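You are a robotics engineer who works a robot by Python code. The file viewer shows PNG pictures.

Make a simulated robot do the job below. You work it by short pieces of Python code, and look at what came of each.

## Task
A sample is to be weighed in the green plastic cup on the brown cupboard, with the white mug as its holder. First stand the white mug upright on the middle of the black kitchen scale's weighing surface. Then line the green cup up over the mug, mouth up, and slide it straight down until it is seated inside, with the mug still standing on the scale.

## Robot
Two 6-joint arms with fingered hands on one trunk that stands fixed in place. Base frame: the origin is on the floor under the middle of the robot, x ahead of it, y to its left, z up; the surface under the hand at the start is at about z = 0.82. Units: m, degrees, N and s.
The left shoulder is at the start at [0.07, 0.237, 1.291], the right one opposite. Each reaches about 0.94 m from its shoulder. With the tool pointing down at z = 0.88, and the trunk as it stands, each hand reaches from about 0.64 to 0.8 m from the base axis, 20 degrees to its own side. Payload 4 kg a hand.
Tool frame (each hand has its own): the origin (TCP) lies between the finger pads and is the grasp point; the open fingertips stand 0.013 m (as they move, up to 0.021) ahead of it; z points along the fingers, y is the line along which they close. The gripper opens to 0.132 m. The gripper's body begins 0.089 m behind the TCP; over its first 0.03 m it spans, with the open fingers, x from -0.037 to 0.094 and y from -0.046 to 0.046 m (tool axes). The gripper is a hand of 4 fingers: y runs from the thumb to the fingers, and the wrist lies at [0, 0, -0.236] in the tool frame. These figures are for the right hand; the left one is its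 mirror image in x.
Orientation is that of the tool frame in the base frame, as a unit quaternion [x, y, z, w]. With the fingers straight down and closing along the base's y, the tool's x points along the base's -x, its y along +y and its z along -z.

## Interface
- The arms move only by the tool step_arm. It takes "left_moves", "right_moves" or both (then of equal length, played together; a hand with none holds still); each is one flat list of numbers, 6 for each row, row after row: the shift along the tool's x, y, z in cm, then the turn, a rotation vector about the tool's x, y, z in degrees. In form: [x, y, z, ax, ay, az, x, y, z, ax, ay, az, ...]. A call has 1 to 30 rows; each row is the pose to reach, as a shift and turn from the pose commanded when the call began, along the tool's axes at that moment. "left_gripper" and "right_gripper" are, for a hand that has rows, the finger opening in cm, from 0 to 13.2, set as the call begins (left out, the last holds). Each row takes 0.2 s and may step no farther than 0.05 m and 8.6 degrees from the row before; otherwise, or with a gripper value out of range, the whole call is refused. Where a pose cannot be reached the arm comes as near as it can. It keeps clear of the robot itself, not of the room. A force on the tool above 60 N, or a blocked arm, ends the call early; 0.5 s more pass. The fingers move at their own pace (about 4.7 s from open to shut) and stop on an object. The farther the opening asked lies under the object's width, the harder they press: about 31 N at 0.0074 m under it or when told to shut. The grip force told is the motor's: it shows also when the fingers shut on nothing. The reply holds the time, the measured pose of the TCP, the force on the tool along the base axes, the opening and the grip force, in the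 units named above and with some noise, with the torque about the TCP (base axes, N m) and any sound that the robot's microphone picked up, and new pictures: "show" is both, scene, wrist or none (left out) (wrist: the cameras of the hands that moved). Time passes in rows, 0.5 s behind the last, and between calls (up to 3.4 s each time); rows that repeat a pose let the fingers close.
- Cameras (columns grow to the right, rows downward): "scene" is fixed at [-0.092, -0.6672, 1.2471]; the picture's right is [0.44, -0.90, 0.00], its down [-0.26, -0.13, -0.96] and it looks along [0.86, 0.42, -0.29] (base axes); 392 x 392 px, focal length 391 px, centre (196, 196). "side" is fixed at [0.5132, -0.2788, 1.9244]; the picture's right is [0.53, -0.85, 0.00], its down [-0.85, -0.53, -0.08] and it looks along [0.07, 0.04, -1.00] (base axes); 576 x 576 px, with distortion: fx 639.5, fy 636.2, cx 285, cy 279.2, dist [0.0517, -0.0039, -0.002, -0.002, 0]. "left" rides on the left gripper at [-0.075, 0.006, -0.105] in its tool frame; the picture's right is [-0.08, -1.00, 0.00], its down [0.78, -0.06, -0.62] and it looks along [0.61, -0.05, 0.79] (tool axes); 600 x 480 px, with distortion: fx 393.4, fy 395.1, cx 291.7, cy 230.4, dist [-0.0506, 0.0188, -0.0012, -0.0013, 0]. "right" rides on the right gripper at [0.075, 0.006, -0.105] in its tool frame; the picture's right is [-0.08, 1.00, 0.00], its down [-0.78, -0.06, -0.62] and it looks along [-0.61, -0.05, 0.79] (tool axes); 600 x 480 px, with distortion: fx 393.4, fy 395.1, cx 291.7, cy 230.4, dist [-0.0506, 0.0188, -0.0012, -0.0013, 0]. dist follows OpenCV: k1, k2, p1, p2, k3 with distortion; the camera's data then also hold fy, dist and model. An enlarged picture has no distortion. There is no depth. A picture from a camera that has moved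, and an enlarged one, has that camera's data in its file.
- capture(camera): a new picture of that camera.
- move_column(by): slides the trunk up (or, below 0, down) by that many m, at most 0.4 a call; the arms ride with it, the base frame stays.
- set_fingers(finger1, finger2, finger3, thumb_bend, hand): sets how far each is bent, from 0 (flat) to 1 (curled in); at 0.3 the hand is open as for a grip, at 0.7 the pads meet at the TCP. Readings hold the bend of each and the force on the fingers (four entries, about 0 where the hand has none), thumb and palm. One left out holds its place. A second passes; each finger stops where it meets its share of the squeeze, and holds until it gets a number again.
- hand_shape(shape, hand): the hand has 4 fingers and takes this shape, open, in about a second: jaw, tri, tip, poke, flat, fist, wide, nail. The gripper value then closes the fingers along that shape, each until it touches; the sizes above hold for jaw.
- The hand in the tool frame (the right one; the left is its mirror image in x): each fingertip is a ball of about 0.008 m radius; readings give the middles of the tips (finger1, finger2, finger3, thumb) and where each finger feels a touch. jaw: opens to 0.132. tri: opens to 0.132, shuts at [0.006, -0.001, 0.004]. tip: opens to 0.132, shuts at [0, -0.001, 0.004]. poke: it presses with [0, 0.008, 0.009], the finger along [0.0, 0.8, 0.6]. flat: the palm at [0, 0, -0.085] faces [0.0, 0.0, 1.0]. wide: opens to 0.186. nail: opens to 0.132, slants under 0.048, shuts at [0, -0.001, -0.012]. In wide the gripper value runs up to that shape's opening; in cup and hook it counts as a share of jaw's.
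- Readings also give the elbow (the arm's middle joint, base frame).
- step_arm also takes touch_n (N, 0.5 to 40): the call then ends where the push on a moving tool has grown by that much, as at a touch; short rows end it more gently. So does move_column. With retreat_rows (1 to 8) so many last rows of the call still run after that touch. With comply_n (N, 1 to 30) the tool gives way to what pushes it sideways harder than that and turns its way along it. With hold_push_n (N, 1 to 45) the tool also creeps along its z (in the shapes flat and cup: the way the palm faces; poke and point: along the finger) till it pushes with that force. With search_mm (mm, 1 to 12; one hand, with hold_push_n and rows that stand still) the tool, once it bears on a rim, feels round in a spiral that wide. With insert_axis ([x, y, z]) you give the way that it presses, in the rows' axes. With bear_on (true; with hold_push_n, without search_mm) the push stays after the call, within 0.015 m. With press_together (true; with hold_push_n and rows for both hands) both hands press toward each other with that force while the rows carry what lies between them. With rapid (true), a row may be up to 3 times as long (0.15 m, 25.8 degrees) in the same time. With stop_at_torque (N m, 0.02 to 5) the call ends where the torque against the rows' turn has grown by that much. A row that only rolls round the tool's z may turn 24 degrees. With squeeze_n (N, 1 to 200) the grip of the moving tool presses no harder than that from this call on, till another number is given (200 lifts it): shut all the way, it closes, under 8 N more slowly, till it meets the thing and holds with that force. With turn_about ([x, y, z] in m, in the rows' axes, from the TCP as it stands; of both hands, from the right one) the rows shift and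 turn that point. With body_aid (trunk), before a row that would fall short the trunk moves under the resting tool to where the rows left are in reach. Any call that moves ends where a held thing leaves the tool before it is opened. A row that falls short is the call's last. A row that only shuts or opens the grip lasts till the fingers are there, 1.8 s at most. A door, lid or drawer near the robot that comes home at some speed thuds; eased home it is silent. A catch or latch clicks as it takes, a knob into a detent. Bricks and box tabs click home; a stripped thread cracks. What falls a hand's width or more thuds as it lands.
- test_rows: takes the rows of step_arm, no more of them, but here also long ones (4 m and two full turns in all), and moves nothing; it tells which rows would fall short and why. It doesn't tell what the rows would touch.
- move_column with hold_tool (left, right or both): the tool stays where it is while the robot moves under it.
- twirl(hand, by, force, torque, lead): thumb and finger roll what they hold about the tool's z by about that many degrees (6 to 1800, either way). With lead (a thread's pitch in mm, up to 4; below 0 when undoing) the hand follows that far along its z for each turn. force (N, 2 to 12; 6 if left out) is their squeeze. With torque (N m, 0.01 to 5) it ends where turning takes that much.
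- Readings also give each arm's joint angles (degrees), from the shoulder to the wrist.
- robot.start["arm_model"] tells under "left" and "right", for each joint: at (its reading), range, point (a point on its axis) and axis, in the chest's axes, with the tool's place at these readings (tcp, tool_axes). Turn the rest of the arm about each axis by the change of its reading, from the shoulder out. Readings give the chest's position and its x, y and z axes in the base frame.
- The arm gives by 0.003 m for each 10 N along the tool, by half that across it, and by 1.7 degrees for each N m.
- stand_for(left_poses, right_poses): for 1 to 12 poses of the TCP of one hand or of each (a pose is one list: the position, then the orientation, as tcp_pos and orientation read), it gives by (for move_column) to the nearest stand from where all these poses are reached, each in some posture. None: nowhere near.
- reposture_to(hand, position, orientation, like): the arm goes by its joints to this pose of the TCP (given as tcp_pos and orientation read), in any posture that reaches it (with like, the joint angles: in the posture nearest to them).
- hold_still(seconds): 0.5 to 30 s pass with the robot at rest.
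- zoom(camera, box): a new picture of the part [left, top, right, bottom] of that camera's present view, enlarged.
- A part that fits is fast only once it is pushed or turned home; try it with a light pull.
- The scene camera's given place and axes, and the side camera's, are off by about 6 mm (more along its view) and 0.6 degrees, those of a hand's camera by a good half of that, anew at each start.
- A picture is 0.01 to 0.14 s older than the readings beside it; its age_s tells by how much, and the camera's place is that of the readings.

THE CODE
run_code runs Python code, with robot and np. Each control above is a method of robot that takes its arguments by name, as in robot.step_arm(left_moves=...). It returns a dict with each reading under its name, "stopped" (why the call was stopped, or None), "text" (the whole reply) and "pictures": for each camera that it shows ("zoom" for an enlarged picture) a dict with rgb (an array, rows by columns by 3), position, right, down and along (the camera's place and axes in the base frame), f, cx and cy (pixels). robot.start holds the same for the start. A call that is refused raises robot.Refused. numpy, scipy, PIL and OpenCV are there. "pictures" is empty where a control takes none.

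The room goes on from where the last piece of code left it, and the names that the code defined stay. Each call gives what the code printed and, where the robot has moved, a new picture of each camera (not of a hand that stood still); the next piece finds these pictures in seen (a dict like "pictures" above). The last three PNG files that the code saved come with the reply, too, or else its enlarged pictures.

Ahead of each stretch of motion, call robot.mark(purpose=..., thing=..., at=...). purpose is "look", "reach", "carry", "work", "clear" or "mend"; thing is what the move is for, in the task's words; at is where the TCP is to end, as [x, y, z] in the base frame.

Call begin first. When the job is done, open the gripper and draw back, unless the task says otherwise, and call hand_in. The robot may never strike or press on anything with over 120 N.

Request:
begin()

```text
The code runs in /workdir/runs/start0.
time_s: 0.0
left_tcp_pos: [0.6983, 0.2357, 0.9595]
left_orientation: [0.001, 1.0, 0.0, -0.001]
left_wrist_force: [-0.2, 0.3, -0.2]
left_wrist_torque: [-0.04, -0.02, -0.01]
left_grip_width: 0.1318
left_gripper_force: 0.0
left_shape: jaw
left_bend: [0.3, 0.3, 0.3, 0.3]
left_finger forces: [0.1, 0.0, 0.0, 0.1, 0.0, 0.1]
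left_fingertips: [[-0.0228, 0.0733, 0.0043], [-0.0002, 0.074, 0.0046], [0.0229, 0.0739, 0.0047], [-0.0003, -0.0762, 0.0039]]
left_joint angles: [51.9, 0.0, 0.0, 60.7, 0.0, -112.6, 90.0]
left_elbow: [0.3712, 0.2386, 1.0941]
right_tcp_pos: [0.4484, -0.4707, 1.2069]
right_orientation: [0.0, 1.0, 0.0, 0.0]
right_wrist_force: [0.7, -1.5, -0.4]
right_wrist_torque: [0.01, -0.01, 0.03]
right_grip_width: 0.1319
right_gripper_force: 0.0
right_shape: jaw
right_bend: [0.3, 0.3, 0.3, 0.3]
right_finger forces: [0.1, 0.0, 0.0, 0.0, 0.0, 0.0]
right_fingertips: [[0.0234, 0.0744, 0.0048], [0.0002, 0.0733, 0.0051], [-0.0227, 0.0732, 0.0048], [0.0008, -0.0754, 0.0036]]
right_joint angles: [-3.5, 127.0, 0.0, 106.3, -54.9, 76.8, 103.3]
right_elbow: [0.1128, -0.522, 1.5021]
trunk travel left (down, up): [-0.774, 0.166]
chest position: [-0.0006, -0.0002, 1.2907]
chest axes: [[1.0, -0.0004, -0.0003], [0.0004, 1.0, 0.0001], [0.0003, -0.0001, 1.0]]
at 0 s; pictures: scene, right, left, side
```

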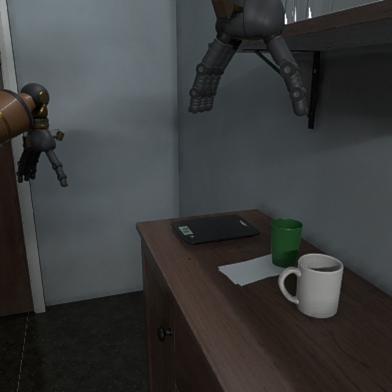

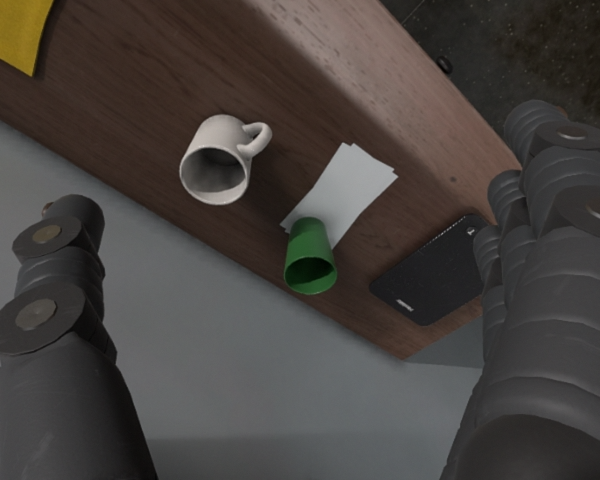

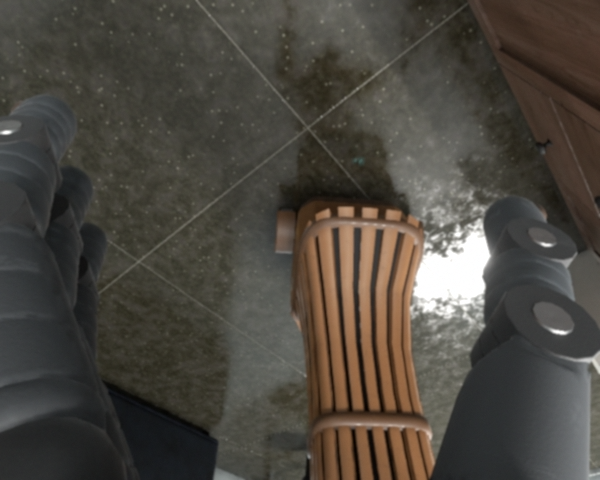

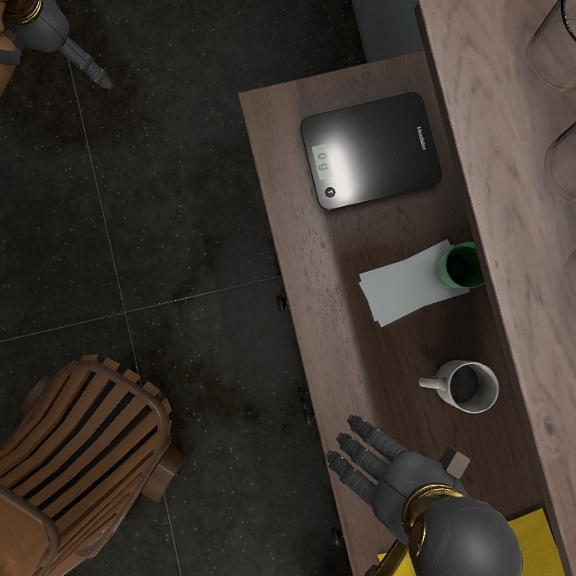

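```python
import numpy as np, cv2
from PIL import Image
S=robot.start
print(S.keys())
for k,p in S['pictures'].items():
    print(k,{a:(b if a!='rgb' else b.shape) for a,b in p.items()})
print(S['arm_model'])
Z={}
Z['scene1']=robot.zoom(camera='scene',box=[255,205,375,325])['pictures']['zoom']
Z['side1']=robot.zoom(camera='side',box=[350,225,550,425])['pictures']['zoom']
Z['right1']=robot.zoom(camera='right',box=[160,100,360,300])['pictures']['zoom']
for k,p in Z.items():
    print(k,{a:(b if a!='rgb' else b.shape) for a,b in p.items()})
```

```text
dict_keys(['stopped', 'text', 'time_s', 'left_tcp_pos', 'left_orientation', 'left_wrist_force', 'left_wrist_torque', 'left_grip_width', 'left_gripper_force', 'left_shape', 'left_bend', 'left_finger forces', 'left_fingertips', 'left_joint angles', 'left_elbow', 'right_tcp_pos', 'right_orientation', 'right_wrist_force', 'right_wrist_torque', 'right_grip_width', 'right_gripper_force', 'right_shape', 'right_bend', 'right_finger forces', 'right_fingertips', 'right_joint angles', 'right_elbow', 'trunk travel left (down, up)', 'chest position', 'chest axes', 'pictures', 'arm_model'])
scene {'position': array([-0.092 , -0.6672,  1.2471]), 'right': array([ 0.4425, -0.8968,  0.    ]), 'down': array([-0.2586, -0.1276, -0.9575]), 'along': array([ 0.8587,  0.4237, -0.2884]), 'f': 390.8, 'cx': 196.0, 'cy': 196.0, 'age_s': 0.039, 'rgb': (392, 392, 3)}
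right {'position': array([ 0.3734, -0.4638,  1.3126]), 'right': array([0.0788, 0.9969, 0.0015]), 'down': array([ 0.7852, -0.063 ,  0.6159]), 'along': array([ 0.6141, -0.0474, -0.7878]), 'f': 393.4, 'cx': 291.7, 'cy': 230.4, 'fy': 395.1, 'dist': array([-0.0506,  0.0188, -0.0012, -0.0013,  0.    ]), 'model': 'radial', 'age_s': 0.045, 'rgb': (480, 600, 3)}
left {'position': array([0.7725, 0.2429, 1.066 ]), 'right': array([ 7.640e-02, -9.971e-01,  3.000e-04]), 'down': array([-0.785 , -0.0599,  0.6167]), 'along': array([-0.6149, -0.0474, -0.7872]), 'f': 393.4, 'cx': 291.7, 'cy': 230.4, 'fy': 395.1, 'dist': array([-0.0506,  0.0188, -0.0012, -0.0013,  0.    ]), 'model': 'radial', 'age_s': 0.026, 'rgb': (480, 600, 3)}
side {'position': array([ 0.5132, -0.2788,  1.9244]), 'right': array([ 0.5282, -0.8491,  0.    ]), 'down': array([-0.8464, -0.5266, -0.0791]), 'along': array([ 0.0672,  0.0418, -0.9969]), 'f': 639.5, 'cx': 285.0, 'cy': 279.2, 'fy': 636.2, 'dist': array([ 0.0517, -0.0039, -0.002 , -0.002 ,  0.    ]), 'model': 'radial', 'age_s': 0.091, 'rgb': (576, 576, 3)}
{'left': {'at': [51.89, 0.01, 0.0, 60.71, 0.01, -112.59, 90.01], 'range': [[-66.0, 170.0], [-23.0, 147.0], [0.0, 0.0], [2.0, 144.0], [-164.0, 164.0], [-115.0, 115.0], [-172.0, 172.0]], 'point': [[0.0696, 0.1638, 0.0003], [0.0696, 0.2368, 0.0003], [0.1542, 0.2368, -0.0661], [0.3709, 0.2368, -0.1962], [0.4839, 0.2369, -0.1831], [0.6983, 0.2369, -0.0937], [0.6983, 0.2369, -0.1487]], 'axis': [[0.0, -1.0, 0.0001], [0.6169, 0.0, 0.787], [0.0, 0.0, 0.0], [0.0001, -1.0, 0.0], [-0.9231, -0.0001, -0.3846], [0.0001, -1.0, 0.0001], [-0.0005, 0.0001, 1.0]], 'slides': [False, False, False, False, False, False, False], 'tcp': [0.6984, 0.2369, -0.3301], 'tool_axes': [[-1.0, -0.0002, -0.0005], [-0.0002, 1.0, -0.0001], [0.0005, -0.0001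, -1.0]]}, 'right': {'at': [-3.54, 127.02, 0.0, 106.33, -54.9, 76.77, 103.33], 'range': [[-66.0, 170.0], [-23.0, 147.0], [0.0, 0.0], [2.0, 144.0], [-164.0, 164.0], [-115.0, 115.0], [-172.0, 172.0]], 'point': [[0.0696, -0.1637, 0.0003], [0.0696, -0.2366, 0.0003], [0.0735, -0.3225, 0.0649], [0.114, -0.5228, 0.2138], [0.2275, -0.5222, 0.2064], [0.4476, -0.47, 0.1534], [0.4476, -0.47, 0.0984]], 'axis': [[0.0, -1.0, 0.0001], [-0.9981, 0.0, 0.0614], [0.0, 0.0, 0.0], [0.049, 0.6022, 0.7969], [0.9474, 0.2245, -0.228], [-0.2305, 0.9731, 0.0005], [0.0008, 0.0007, -1.0]], 'slides': [False, False, False, False, False, False, False], 'tcp': [0.4478, -0.4699, -0.0829], 'tool_axes': [[-1.0, 0.0001, -0.0008], [0.0001, 1.0, 0.0007], [0.0008, 0.0007, -1.0]]}}
scene1 {'position': array([-0.092 , -0.6672,  1.2471]), 'right': array([ 0.4425, -0.8968,  0.    ]), 'down': array([-0.2586, -0.1276, -0.9575]), 'along': array([ 0.8587,  0.4237, -0.2884]), 'f': 1276.7, 'cx': -192.7, 'cy': -29.4, 'age_s': 0.039, 'rgb': (392, 392, 3)}
side1 {'position': array([ 0.5132, -0.2788,  1.9244]), 'right': array([ 0.5282, -0.8491,  0.    ]), 'down': array([-0.8464, -0.5266, -0.0791]), 'along': array([ 0.0672,  0.0418, -0.9969]), 'f': 1834.9, 'cx': -183.1, 'cy': 156.0, 'age_s': 0.091, 'rgb': (576, 576, 3)}
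right1 {'position': array([ 0.3734, -0.4638,  1.3126]), 'right': array([0.0788, 0.9969, 0.0015]), 'down': array([ 0.7852, -0.063 ,  0.6159]), 'along': array([ 0.6141, -0.0474, -0.7878]), 'f': 938.5, 'cx': 376.2, 'cy': 312.0, 'age_s': 0.045, 'rgb': (479, 600, 3)}
at 0 s; pictures: 002_zoom.png, 003_zoom.png, 004_zoom.png
```

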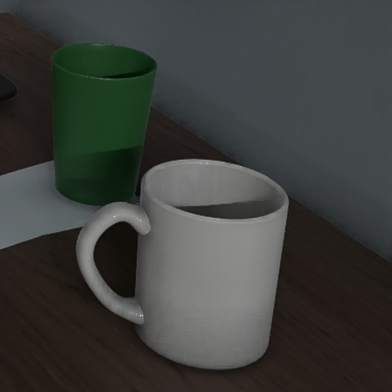

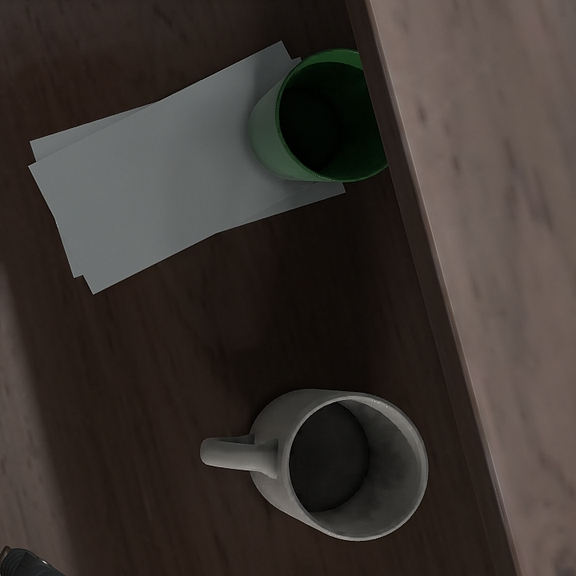

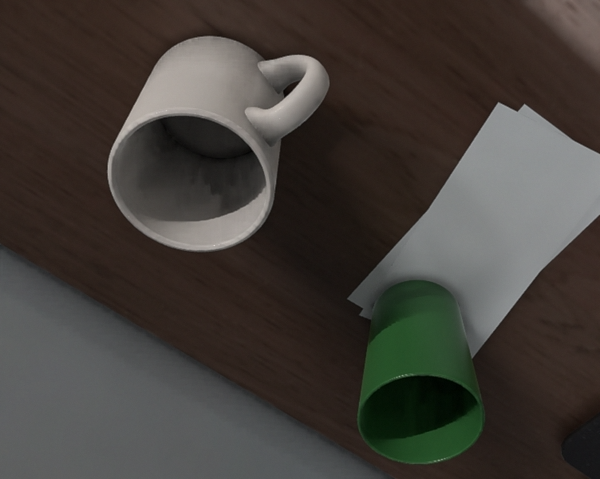

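```python
Z['side_scale']=robot.zoom(camera='side',box=[285,70,455,240])['pictures']['zoom']
Z['scene_scale']=robot.zoom(camera='scene',box=[160,180,270,290])['pictures']['zoom']
Z['scene_shelf']=robot.zoom(camera='scene',box=[196,0,392,196])['pictures']['zoom']
```

```text
at 0 s; pictures: 005_zoom.png, 006_zoom.png, 007_zoom.png
```

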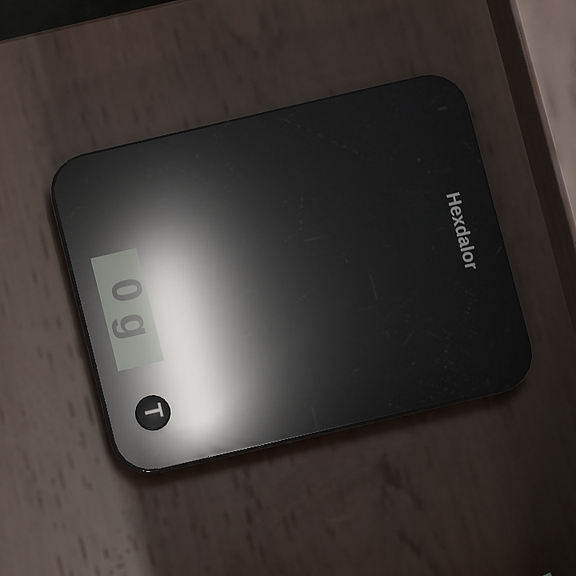

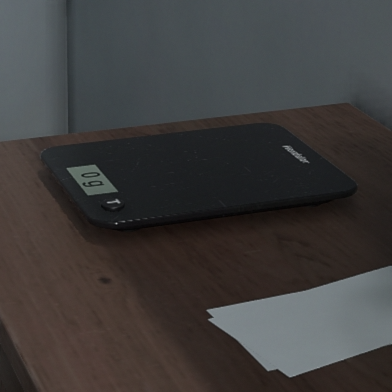

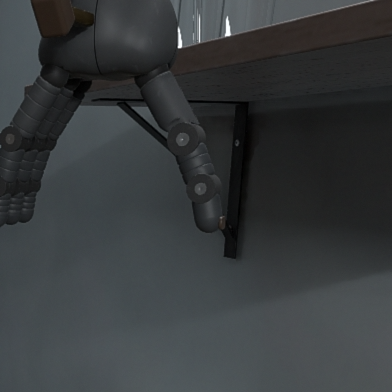

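```python
Z['right_scale']=robot.zoom(camera='right',box=[350,200,525,340])['pictures']['zoom']
Z['right_mug']=robot.zoom(camera='right',box=[165,110,290,210])['pictures']['zoom']
Z['right_cup']=robot.zoom(camera='right',box=[248,205,373,305])['pictures']['zoom']
import os
print(os.listdir('.'))
```

```text
['now.json', '.link', '.new', '.mark', '.shown', 'printed.txt', 'pics']
at 0 s; pictures: 008_zoom.png, 009_zoom.png, 010_zoom.png
```

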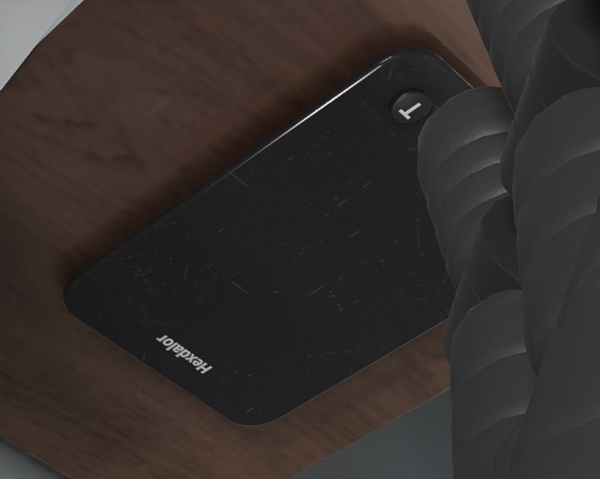

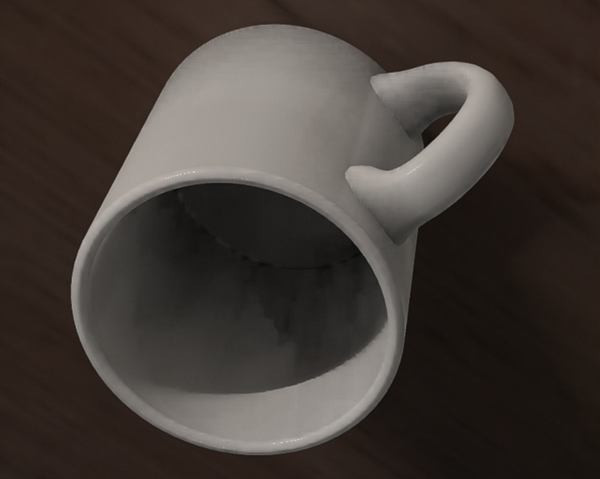

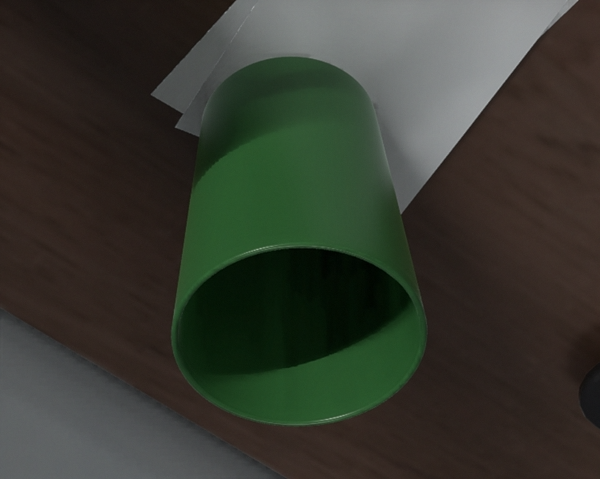

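```python
from scipy.spatial.transform import Rotation as Rot
from scipy.optimize import least_squares
np.set_printoptions(precision=4,suppress=True)
def camR(p): 
    R=np.array([p['right'],p['down'],p['along']]).T
    u,_,vt=np.linalg.svd(R); return u@vt
def Kof(p): return np.array([[p['f'],0,p['cx']],[0,p.get('fy',p['f']),p['cy']],[0,0,1.]])
def ray(p,uv):
    d=p.get('dist',None)
    if d is None: d=np.zeros(5)
    x=cv2.undistortPoints(np.array([[uv]],float),Kof(p),np.array(d,float))[0,0]
    v=camR(p)@np.array([x[0],x[1],1]); return np.array(p['position'],float),v/np.linalg.norm(v)
def proj(p,X):
    X=np.atleast_2d(np.array(X,float)); c=(X-p['position'])@camR(p)
    d=p.get('dist',None)
    if d is None: d=np.zeros(5)
    uv,_=cv2.projectPoints(c.reshape(-1,1,3),np.zeros(3),np.zeros(3),Kof(p),np.array(d,float))
    return uv.reshape(-1,2)
def onz(p,uv,z):
    o,v=ray(p,uv); return o+v*(z-o[2])/v[2]
def tri(obs):
    A=np.zeros((3,3));b=np.zeros(3);rs=[]
    for p,uv in obs:
        o,v=ray(p,uv);M=np.eye(3)-np.outer(v,v);A+=M;b+=M@o;rs.append((o,M))
    X=np.linalg.solve(A,b)
    return X,[round(float(np.linalg.norm(M@(X-o))),4) for o,M in rs]
P0=S['pictures']
print('T button',tri([(Z['side_scale'],(153,412)),(Z['scene_scale'],(113,204)),(Z['right_scale'],(411,106))]))
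print('logo',tri([(Z['side_scale'],(461,231)),(Z['scene_scale'],(296,154)),(Z['right_scale'],(185,354))]))
print('paper a',tri([(Z['side1'],(94,294)),(Z['scene_scale'],(290,377)),(Z['right1'],(499,102))]))
print('paper b',tri([(Z['side1'],(74,277)),(Z['scene_scale'],(268,371)),(Z['right1'],(524,104))]))
print('paper c',tri([(Z['side1'],(345,192)),(Z['right1'],(347,298))]))
print('paper d',tri([(Z['side1'],(30,141)),(Z['scene_scale'],(206,310))]))
print('corner',tri([(P0['side'],(239,93)),(P0['scene'],(136,223))]))
print('mug rim',tri([(Z['side1'],(355,466)),(Z['scene1'],(214,191)),(Z['right_mug'],(238,310))]))
print('cup rim',tri([(Z['side1'],(338,115)),(Z['scene1'],(104,62)),(Z['right_cup'],(299,334))]))
```

```text
T button (array([ 0.7577, -0.2244,  0.8466]), [0.006, 0.0099, 0.0049])
logo (array([ 0.9203, -0.3088,  0.8444]), [0.0064, 0.0103, 0.0051])
paper a (array([ 0.6076, -0.4191,  0.8277]), [0.004, 0.0089, 0.0062])
paper b (array([ 0.6102, -0.4044,  0.8267]), [0.0045, 0.0088, 0.0055])
paper c (array([ 0.7345, -0.5109,  0.8332]), [0.0006, 0.0006])
paper d (array([ 0.6655, -0.3427,  0.8261]), [0.0066, 0.0066])
corner (array([0.8299, 0.0028, 0.8224]), [0.0089, 0.0089])
mug rim (array([ 0.594, -0.576,  0.918]), [0.0028, 0.0082, 0.006])
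cup rim (array([ 0.7538, -0.4722,  0.9249]), [0.0059, 0.0099, 0.0048])
at 0 s; pictures: none, as the robot has not moved
```

```python
def pose(r,h): return np.array(r[h+'_tcp_pos']),Rot.from_quat(r[h+'_orientation'])
def tips(r,h):
    p,R=pose(r,h); return p+R.apply(np.array(r[h+'_fingertips']))
def draw(p,pts=None,lines=None,name=None,scale=1,gain=1.0):
    im=np.clip(p['rgb'].astype(float)*gain,0,255).astype(np.uint8)
    im=cv2.resize(im,None,fx=scale,fy=scale,interpolation=cv2.INTER_CUBIC)
    if pts is not None:
        for uv in proj(p,pts):
            cv2.circle(im,tuple(np.round((uv+.5)*scale-.5).astype(int).tolist()),2,(255,0,0),-1)
    for L in (lines or []):
        uv=(proj(p,L)+.5)*scale-.5
        cv2.polylines(im,[np.round(uv*16).astype(np.int32)],False,(255,255,0),1,cv2.LINE_AA,4)
    if name: Image.fromarray(im).save(name)
    return im
Z['sc_rh']=robot.zoom(camera='scene',box=[180,20,320,160])['pictures']['zoom']
Z['sc_lh']=robot.zoom(camera='scene',box=[5,125,85,205])['pictures']['zoom']
Z['si_rh']=robot.zoom(camera='side',box=[310,400,410,500])['pictures']['zoom']
Z['si_lh']=robot.zoom(camera='side',box=[30,10,130,110])['pictures']['zoom']
T=np.vstack([tips(S,'right'),tips(S,'left')])
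a=np.hstack([draw(Z['sc_rh'],T,scale=2,gain=2),draw(Z['sc_lh'],T,scale=2,gain=2)])
b=np.hstack([draw(Z['si_rh'],T,gain=2),draw(Z['si_lh'],T,gain=2)])
Image.fromarray(a).save('a.png');Image.fromarray(b).save('b.png')
for k in ['sc_rh','sc_lh','si_rh','si_lh']: print(k,Z[k]['f'],proj(Z[k],T))
```

```text
sc_rh 1094.3 [[  17.6759  253.1802]
 [  39.3988  250.7868]
 [  57.8873  247.4248]
 [ 314.9433  258.156 ]
 [-426.8713  442.1742]
 [-444.4093  446.9282]
 [-462.4179  451.846 ]
 [-340.2043  462.5251]]
sc_lh 1915.1 [[ 888.4309  -71.451 ]
 [ 926.4476  -75.6397]
 [ 958.8037  -81.5235]
 [1408.6693  -62.7431]
 [ 110.4429  259.3013]
 [  79.7502  267.6212]
 [  48.2338  276.2277]
 [ 262.1162  294.9168]]
si_rh 3691.0 [[  132.3492   308.0821]
 [  200.1113   206.7028]
 [  262.6409   104.8321]
 [  864.911    629.7001]
 [-1574.0435 -2202.0399]
 [-1622.0354 -2134.8981]
 [-1669.0287 -2064.9022]
 [-1160.4163 -1851.5938]]
si_lh 3721.8 [[1741.7586 2566.9933]
 [1810.0861 2464.7681]
 [1873.1375 2362.0473]
 [2480.4333 2891.2951]
 [  21.1266   35.9253]
 [ -27.2657  103.6274]
 [ -74.6511  174.2074]
 [ 438.2055  389.2958]]
at 0 s; pictures: a.png, b.png
```

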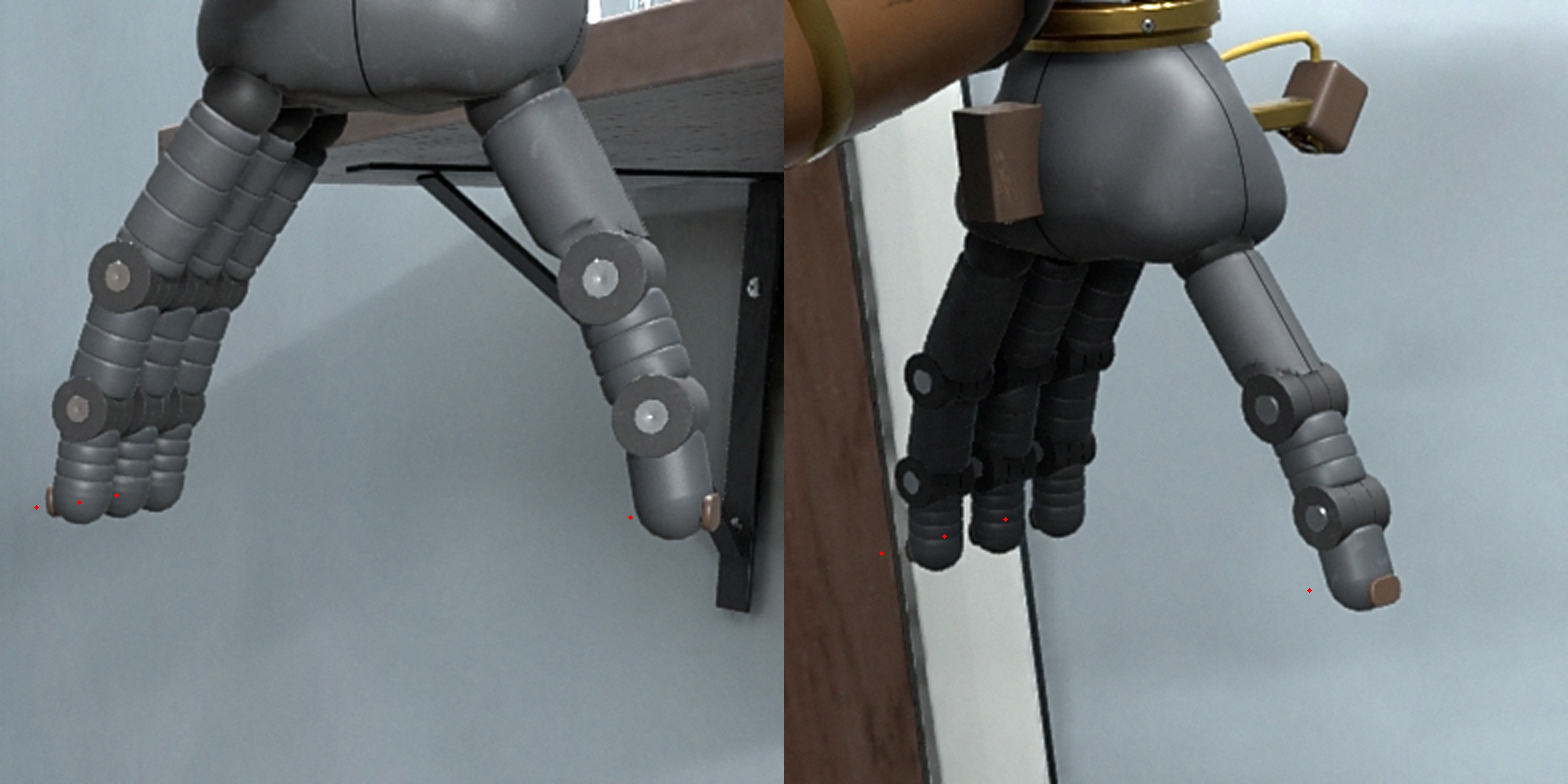

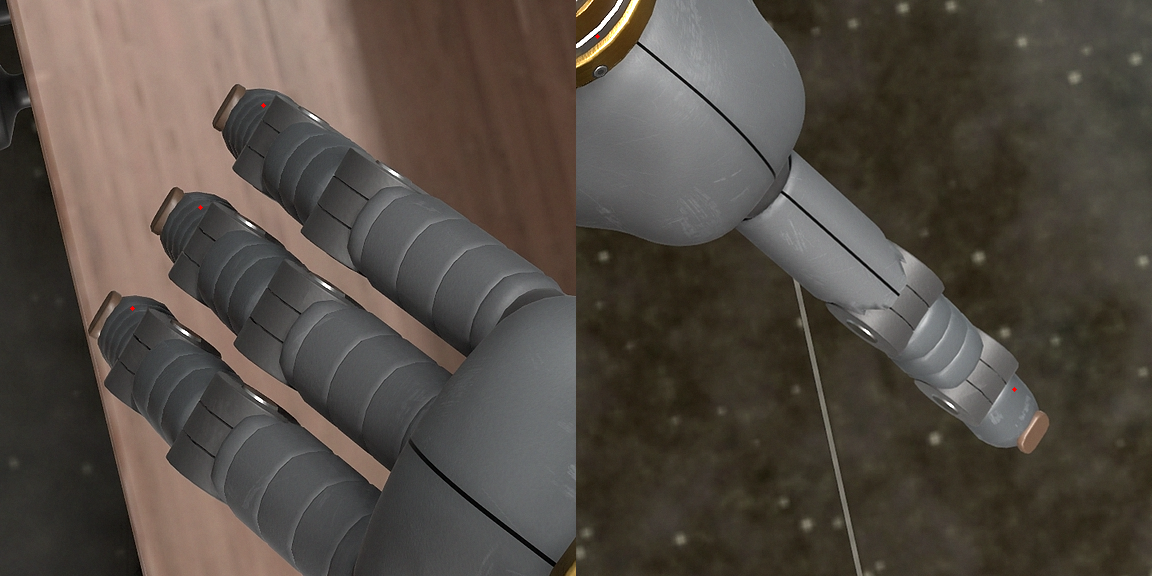

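```python
Z['r_th']=robot.zoom(camera='right',box=[0,170,150,290])['pictures']['zoom']
Z['r_f']=robot.zoom(camera='right',box=[400,90,600,290])['pictures']['zoom']
T=tips(S,'right')
a=np.hstack([draw(Z['r_th'],T,gain=2)[:479],draw(Z['r_f'],T,gain=2)[:479]])
Image.fromarray(a).save('a.png')
print(proj(Z['r_th'],T),proj(Z['r_f'],T))
Z['sc_mug']=robot.zoom(camera='scene',box=[272,246,350,324])['pictures']['zoom']
Z['sc_cup']=robot.zoom(camera='scene',box=[254,210,320,276])['pictures']['zoom']
Z['si_mug']=robot.zoom(camera='side',box=[410,338,506,434])['pictures']['zoom']
Z['si_cup']=robot.zoom(camera='side',box=[410,218,506,314])['pictures']['zoom']
Image.fromarray(np.hstack([draw(Z['sc_mug'],scale=2,gain=1.6),draw(Z['sc_cup'],scale=2,gain=2.5)])).save('b.png')
Image.fromarray(np.hstack([draw(Z['si_mug'],gain=1.8),draw(Z['si_cup'],gain=2.5)])).save('c.png')
```

```text
[[2083.5246 -177.736 ]
 [1987.6016   80.0322]
 [1924.961   286.9556]
 [ 294.3842  196.3988]] [[ 406.1722   82.4994]
 [ 348.0809  238.6047]
 [ 310.1455  363.9181]
 [-677.3369  309.0766]]
at 0 s; pictures: a.png, b.png, c.png
```

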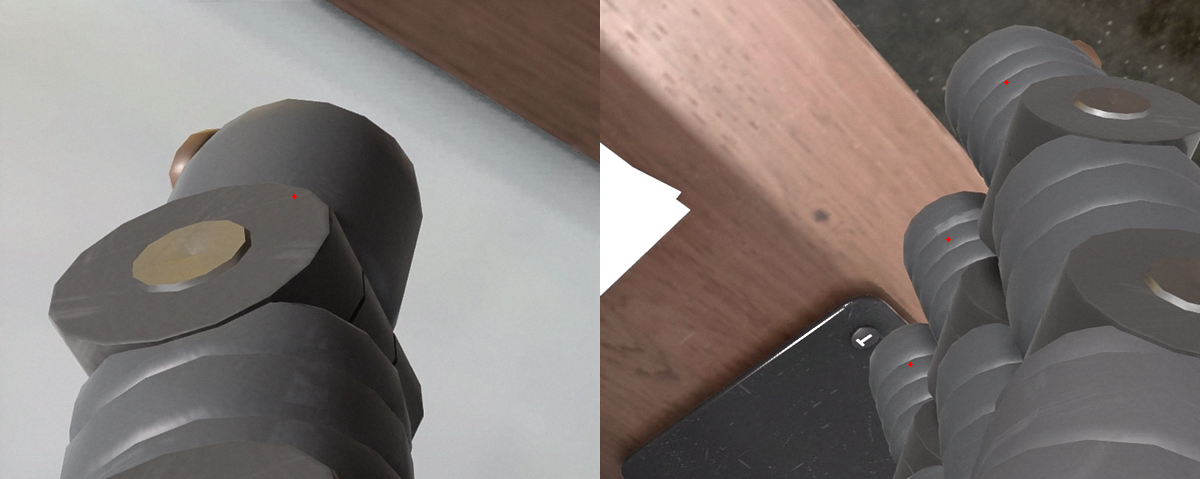

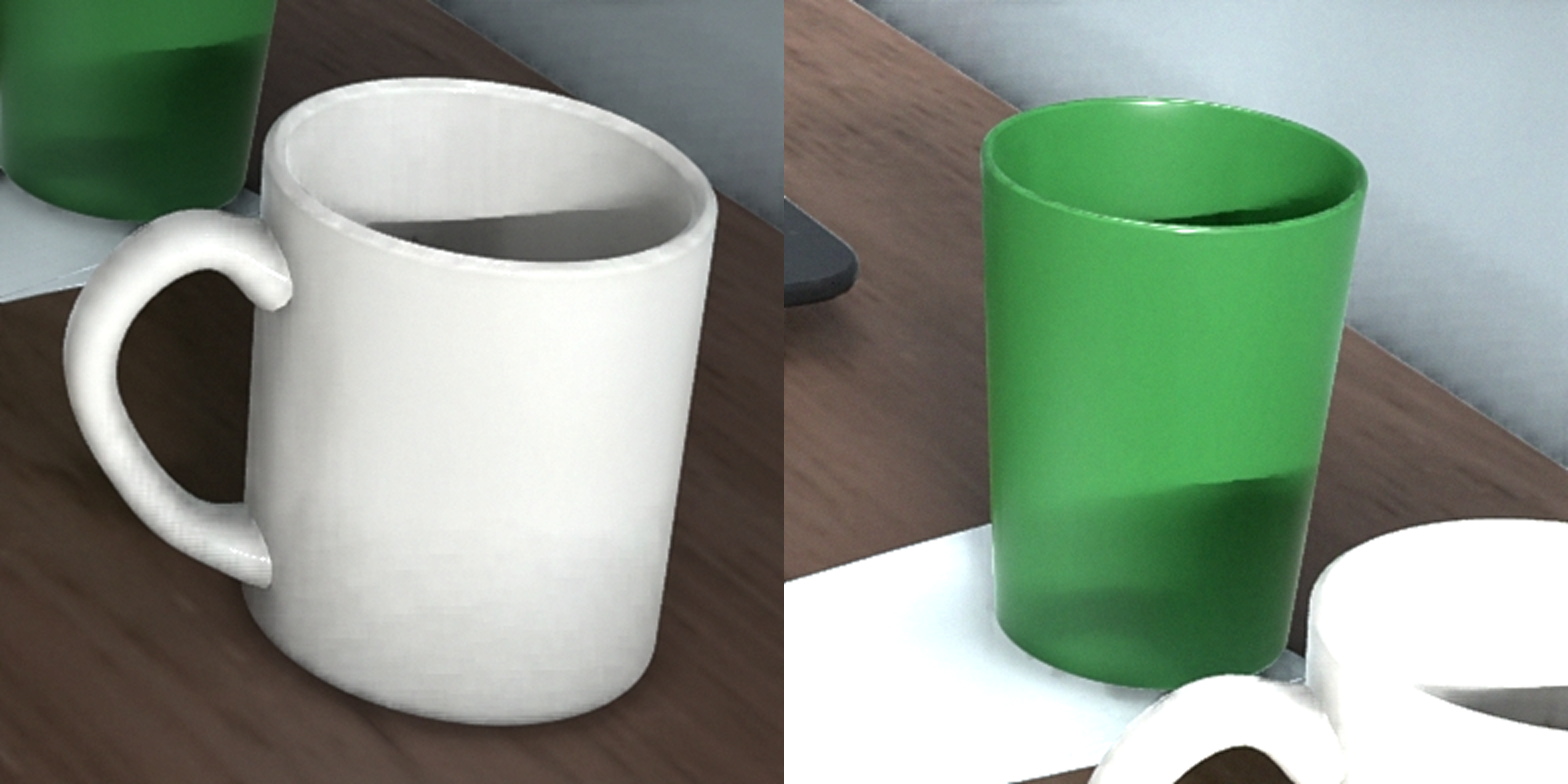

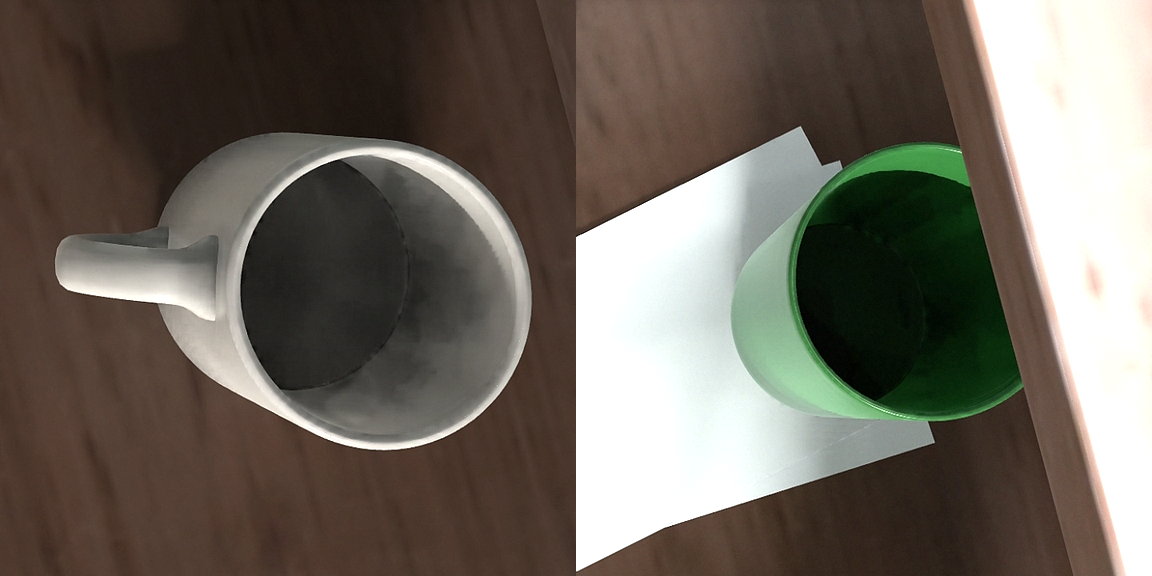

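```python
def which(p):
    pos=np.array(p['position'])
    if np.allclose(pos,P0['scene']['position'],atol=1e-3): return 'scene'
    if np.allclose(pos,P0['side']['position'],atol=1e-3): return 'side'
    return 'right'
CORR={k:np.zeros(6) for k in ['scene','side','right']}
def fix(p,corr=None):
    c=(corr or CORR)[which(p)]; R=camR(p); q=dict(p)
    q['position']=np.array(p['position'])+R@c[:3]
    R2=R@Rot.from_rotvec(c[3:]).as_matrix()
    q['right'],q['down'],q['along']=R2.T
    return q
TR=tips(S,'right');TL=tips(S,'left')
h=lambda u,v:((u+.5)/2-.5,(v+.5)/2-.5)
known=[(Z['sc_rh'],h(82,496),TR[0],.001),(Z['sc_rh'],h(122,492),TR[1],.001),(Z['sc_rh'],h(160,487),TR[2],.001),(Z['sc_rh'],h(671,502),TR[3],.001),
(Z['sc_lh'],h(1057-784,510),TL[0],.0015),(Z['sc_lh'],h(997-784,525),TL[1],.0015),(Z['sc_lh'],h(936-784,543),TL[2],.0015),(Z['sc_lh'],h(1361-784,577),TL[3],.0015),
(Z['si_rh'],(130,330),TR[0],.0015),(Z['si_rh'],(193,226),TR[1],.0015),(Z['si_rh'],(255,123),TR[2],.0015),(Z['si_lh'],(427,413),TL[3],.0012),
(Z['r_th'],(297,212),TR[3],.0008),(Z['r_f'],(424,98),TR[0],.001),(Z['r_f'],(364,250),TR[1],.001),(Z['r_f'],(322,374),TR[2],.001)]
land={'T':[(Z['side_scale'],(153,412)),(Z['scene_scale'],(113,203.5)),(Z['right_scale'],(411,107))],
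'logo':[(Z['side_scale'],(461,231)),(Z['scene_scale'],(296,154)),(Z['right_scale'],(185,354))],
'pa':[(Z['side1'],(94,294)),(Z['scene_scale'],(290,377)),(Z['right1'],(499,102))],
'pb':[(Z['side1'],(74,277)),(Z['scene_scale'],(268,371)),(Z['right1'],(524,104))],
'pc':[(Z['si_cup'],(934.5-576,442)),(Z['right_cup'],(150,95))],
'pd':[(Z['side1'],(30,141)),(Z['scene_scale'],(206,310))]}
circ={'mug':[(Z['si_mug'],[(531,297),(380,450),(229,290),(372,139)]),(Z['right_mug'],[(71,295),(215,167),(406,320),(260,454)]),(Z['sc_mug'],[h(263,155),h(430,78),h(718,205),h(560,276)])],
'cup':[(Z['si_cup'],[(789-576,280),(925-576,142),(930-576,421)]),(Z['right_cup'],[(171,338),(300,243),(427,332),(298,426)]),(Z['sc_cup'],[h(981-784,155),h(1140-784,97),h(1368-784,178),h(1205-784,234)])]}
L0={k:tri(v)[0] for k,v in land.items()}
C0={'mug':[.594,-.576,.918,.04],'cup':[.754,-.472,.925,.036]}
def bundle():
    lk=list(land);ck=list(circ)
    def unpack(x):
        corr={k:x[6*i:6*i+6] for i,k in enumerate(CORR)}
        L={k:x[18+3*i:21+3*i] for i,k in enumerate(lk)};o=18+3*len(lk)
        C={k:x[o+4*i:o+4*i+4] for i,k in enumerate(ck)}
        return corr,L,C
    def res(x):
        corr,L,C=unpack(x);r=[]
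        for k,c in corr.items():
            s=.55 if k=='right' else 1
            r+=list(c[:3]/(s*np.array([.005,.005,.008])))+list(c[3:]/np.radians(.5*s))
        def pr(p,uv,X,s):
            o,v=ray(fix(p,corr),uv);d=X-o;return list((d-v*(d@v))/s)
        for p,uv,X,s in known: r+=pr(p,uv,X,s)
        for k in lk:
            for p,uv in land[k]: r+=pr(p,uv,L[k],.0007)
        for k in ck:
            c=C[k]
            for p,uvs in circ[k]:
                q=fix(p,corr)
                for uv in uvs:
                    X=onz(q,uv,c[2]);n=(X-c[:3]);d=np.linalg.norm(n);n/=d
                    o,v=ray(q,uv);t=np.cross([0,0,1],n);m=np.cross(v,t);m/=np.linalg.norm(m)
                    r.append((d-c[3])*abs(m@n)/.0007)
        zs=np.array([L[k][2] for k in ['pa','pb','pc','pd']]);r+=list((zs-zs.mean())/.0007)
        return np.array(r)
    x0=np.concatenate([np.zeros(18)]+[L0[k] if k in L0 else tri(land[k])[0] for k in lk]+[C0[k] for k in ck])
    s=least_squares(res,x0,x_scale=.01)
    cov=np.linalg.inv(s.jac.T@s.jac)
    return unpack(s.x),unpack(np.sqrt(np.diag(cov))),s
(c,L,C),sd,s=bundle();CORR.update(c)
print(s.cost*2,len(s.fun))
for k in c: print(k,c[k][:3],np.degrees(c[k][3:]))
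print(L,C,sd[1],sd[2])
```

```text
18.177961186901825 141
scene [-0.0083  0.0035 -0.002 ] [ 0.0209 -0.2933 -0.0282]
side [ 0.0028 -0.0002  0.0018] [ 0.2742 -0.0865  0.326 ]
right [-0.0011 -0.0012  0.0013] [ 0.1445 -0.0855 -0.2961]
{'T': array([ 0.7607, -0.2185,  0.8392]), 'logo': array([ 0.9235, -0.3039,  0.838 ]), 'pa': array([ 0.609 , -0.4151,  0.8206]), 'pb': array([ 0.6114, -0.4003,  0.8202]), 'pc': array([ 0.7409, -0.5133,  0.8204]), 'pd': array([ 0.6677, -0.3352,  0.8203])} {'mug': array([ 0.5951, -0.5725,  0.9153,  0.0399]), 'cup': array([ 0.7559, -0.4691,  0.9214,  0.0369])} {'T': array([0.0015, 0.0009, 0.0018]), 'logo': array([0.0021, 0.001 , 0.0023]), 'pa': array([0.0014, 0.0008, 0.0018]), 'pb': array([0.0014, 0.0008, 0.0018]), 'pc': array([0.0018, 0.001 , 0.0019]), 'pd': array([0.0015, 0.0009, 0.0018])} {'mug': array([0.0013, 0.0009, 0.0017, 0.0003]), 'cup': array([0.0015, 0.0008, 0.0017, 0.0003])}
at 0 s; pictures: none, as the robot has not moved
```

```python
def circle(c,z,r,n=72):
    t=np.linspace(0,2*np.pi,n);return np.c_[c[0]+r*np.cos(t),c[1]+r*np.sin(t),np.full(n,z)]
m=C['mug'];g=C['cup']
mugL=[circle(m,.9153,.0399),circle(m,.9153,.036),circle(m,.823,.0399),circle(m,.826,.035)]
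cupL=[circle(g,.9214,.0369),circle(g,.822,.031)]
a=np.hstack([draw(fix(Z['sc_mug']),lines=mugL,scale=2,gain=1.3),draw(fix(Z['sc_cup']),lines=cupL,scale=2,gain=2)])
b=np.hstack([draw(fix(Z['si_mug']),lines=mugL,gain=1.6),draw(fix(Z['si_cup']),lines=cupL,gain=2)])
c_=np.hstack([draw(fix(Z['right_mug']),lines=mugL,gain=1.6),draw(fix(Z['right_cup']),lines=cupL,gain=2)])
for n,i in zip('abc',[a,b,c_]): Image.fromarray(i).save(n+'.png')
# scale outline
q=fix(Z['side_scale'])
for nm,uv in dict(top1=(90,153),top2=(415,76),r1=(467,108),r2=(531,345),b1=(500,392),b2=(165,468),l1=(115,440),l2=(54,195),d1=(91,257),d2=(136,248),d3=(163,361),d4=(118,371)).items(): print(nm,onz(q,uv,.838))
q=fix(P0['side'])
print('cupboard',[onz(q,uv,.82) for uv in [(239,93),(349,575),(424,51)]])
q=fix(P0['scene'])
print('cupboard',[onz(q,uv,.82) for uv in [(136,223),(222,391),(258,209),(391,297)]])
q=fix(P0['right'])
print('cupboard back',[onz(q,uv,.82) for uv in [(0,121),(403,360)]])
```

```text
top1 [ 0.8592 -0.1211  0.838 ]
top2 [ 0.981  -0.2422  0.838 ]
r1 [ 0.9805 -0.2736  0.838 ]
r2 [ 0.8909 -0.3641  0.838 ]
b1 [ 0.8618 -0.363   0.838 ]
b2 [ 0.7395 -0.2385  0.838 ]
l1 [ 0.7386 -0.2095  0.838 ]
l2 [ 0.8308 -0.1169  0.838 ]
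d1 [ 0.813  -0.1499  0.838 ]
d2 [ 0.829 -0.167  0.838]
d3 [ 0.7861 -0.2091  0.838 ]
d4 [ 0.7697 -0.1923  0.838 ]
cupboard [array([0.8325, 0.0116, 0.82  ]), array([ 0.2284, -0.579 ,  0.82  ]), array([ 1.0677, -0.2275,  0.82  ])]
cupboard [array([0.8245, 0.0063, 0.82  ]), array([ 0.3213, -0.4921,  0.82  ]), array([ 1.1198, -0.287 ,  0.82  ]), array([ 0.7034, -0.7015,  0.82  ])]
cupboard back [array([ 0.543 , -0.8674,  0.82  ]), array([ 1.1221, -0.2829,  0.82  ])]
at 0 s; pictures: a.png, b.png, c.png
```

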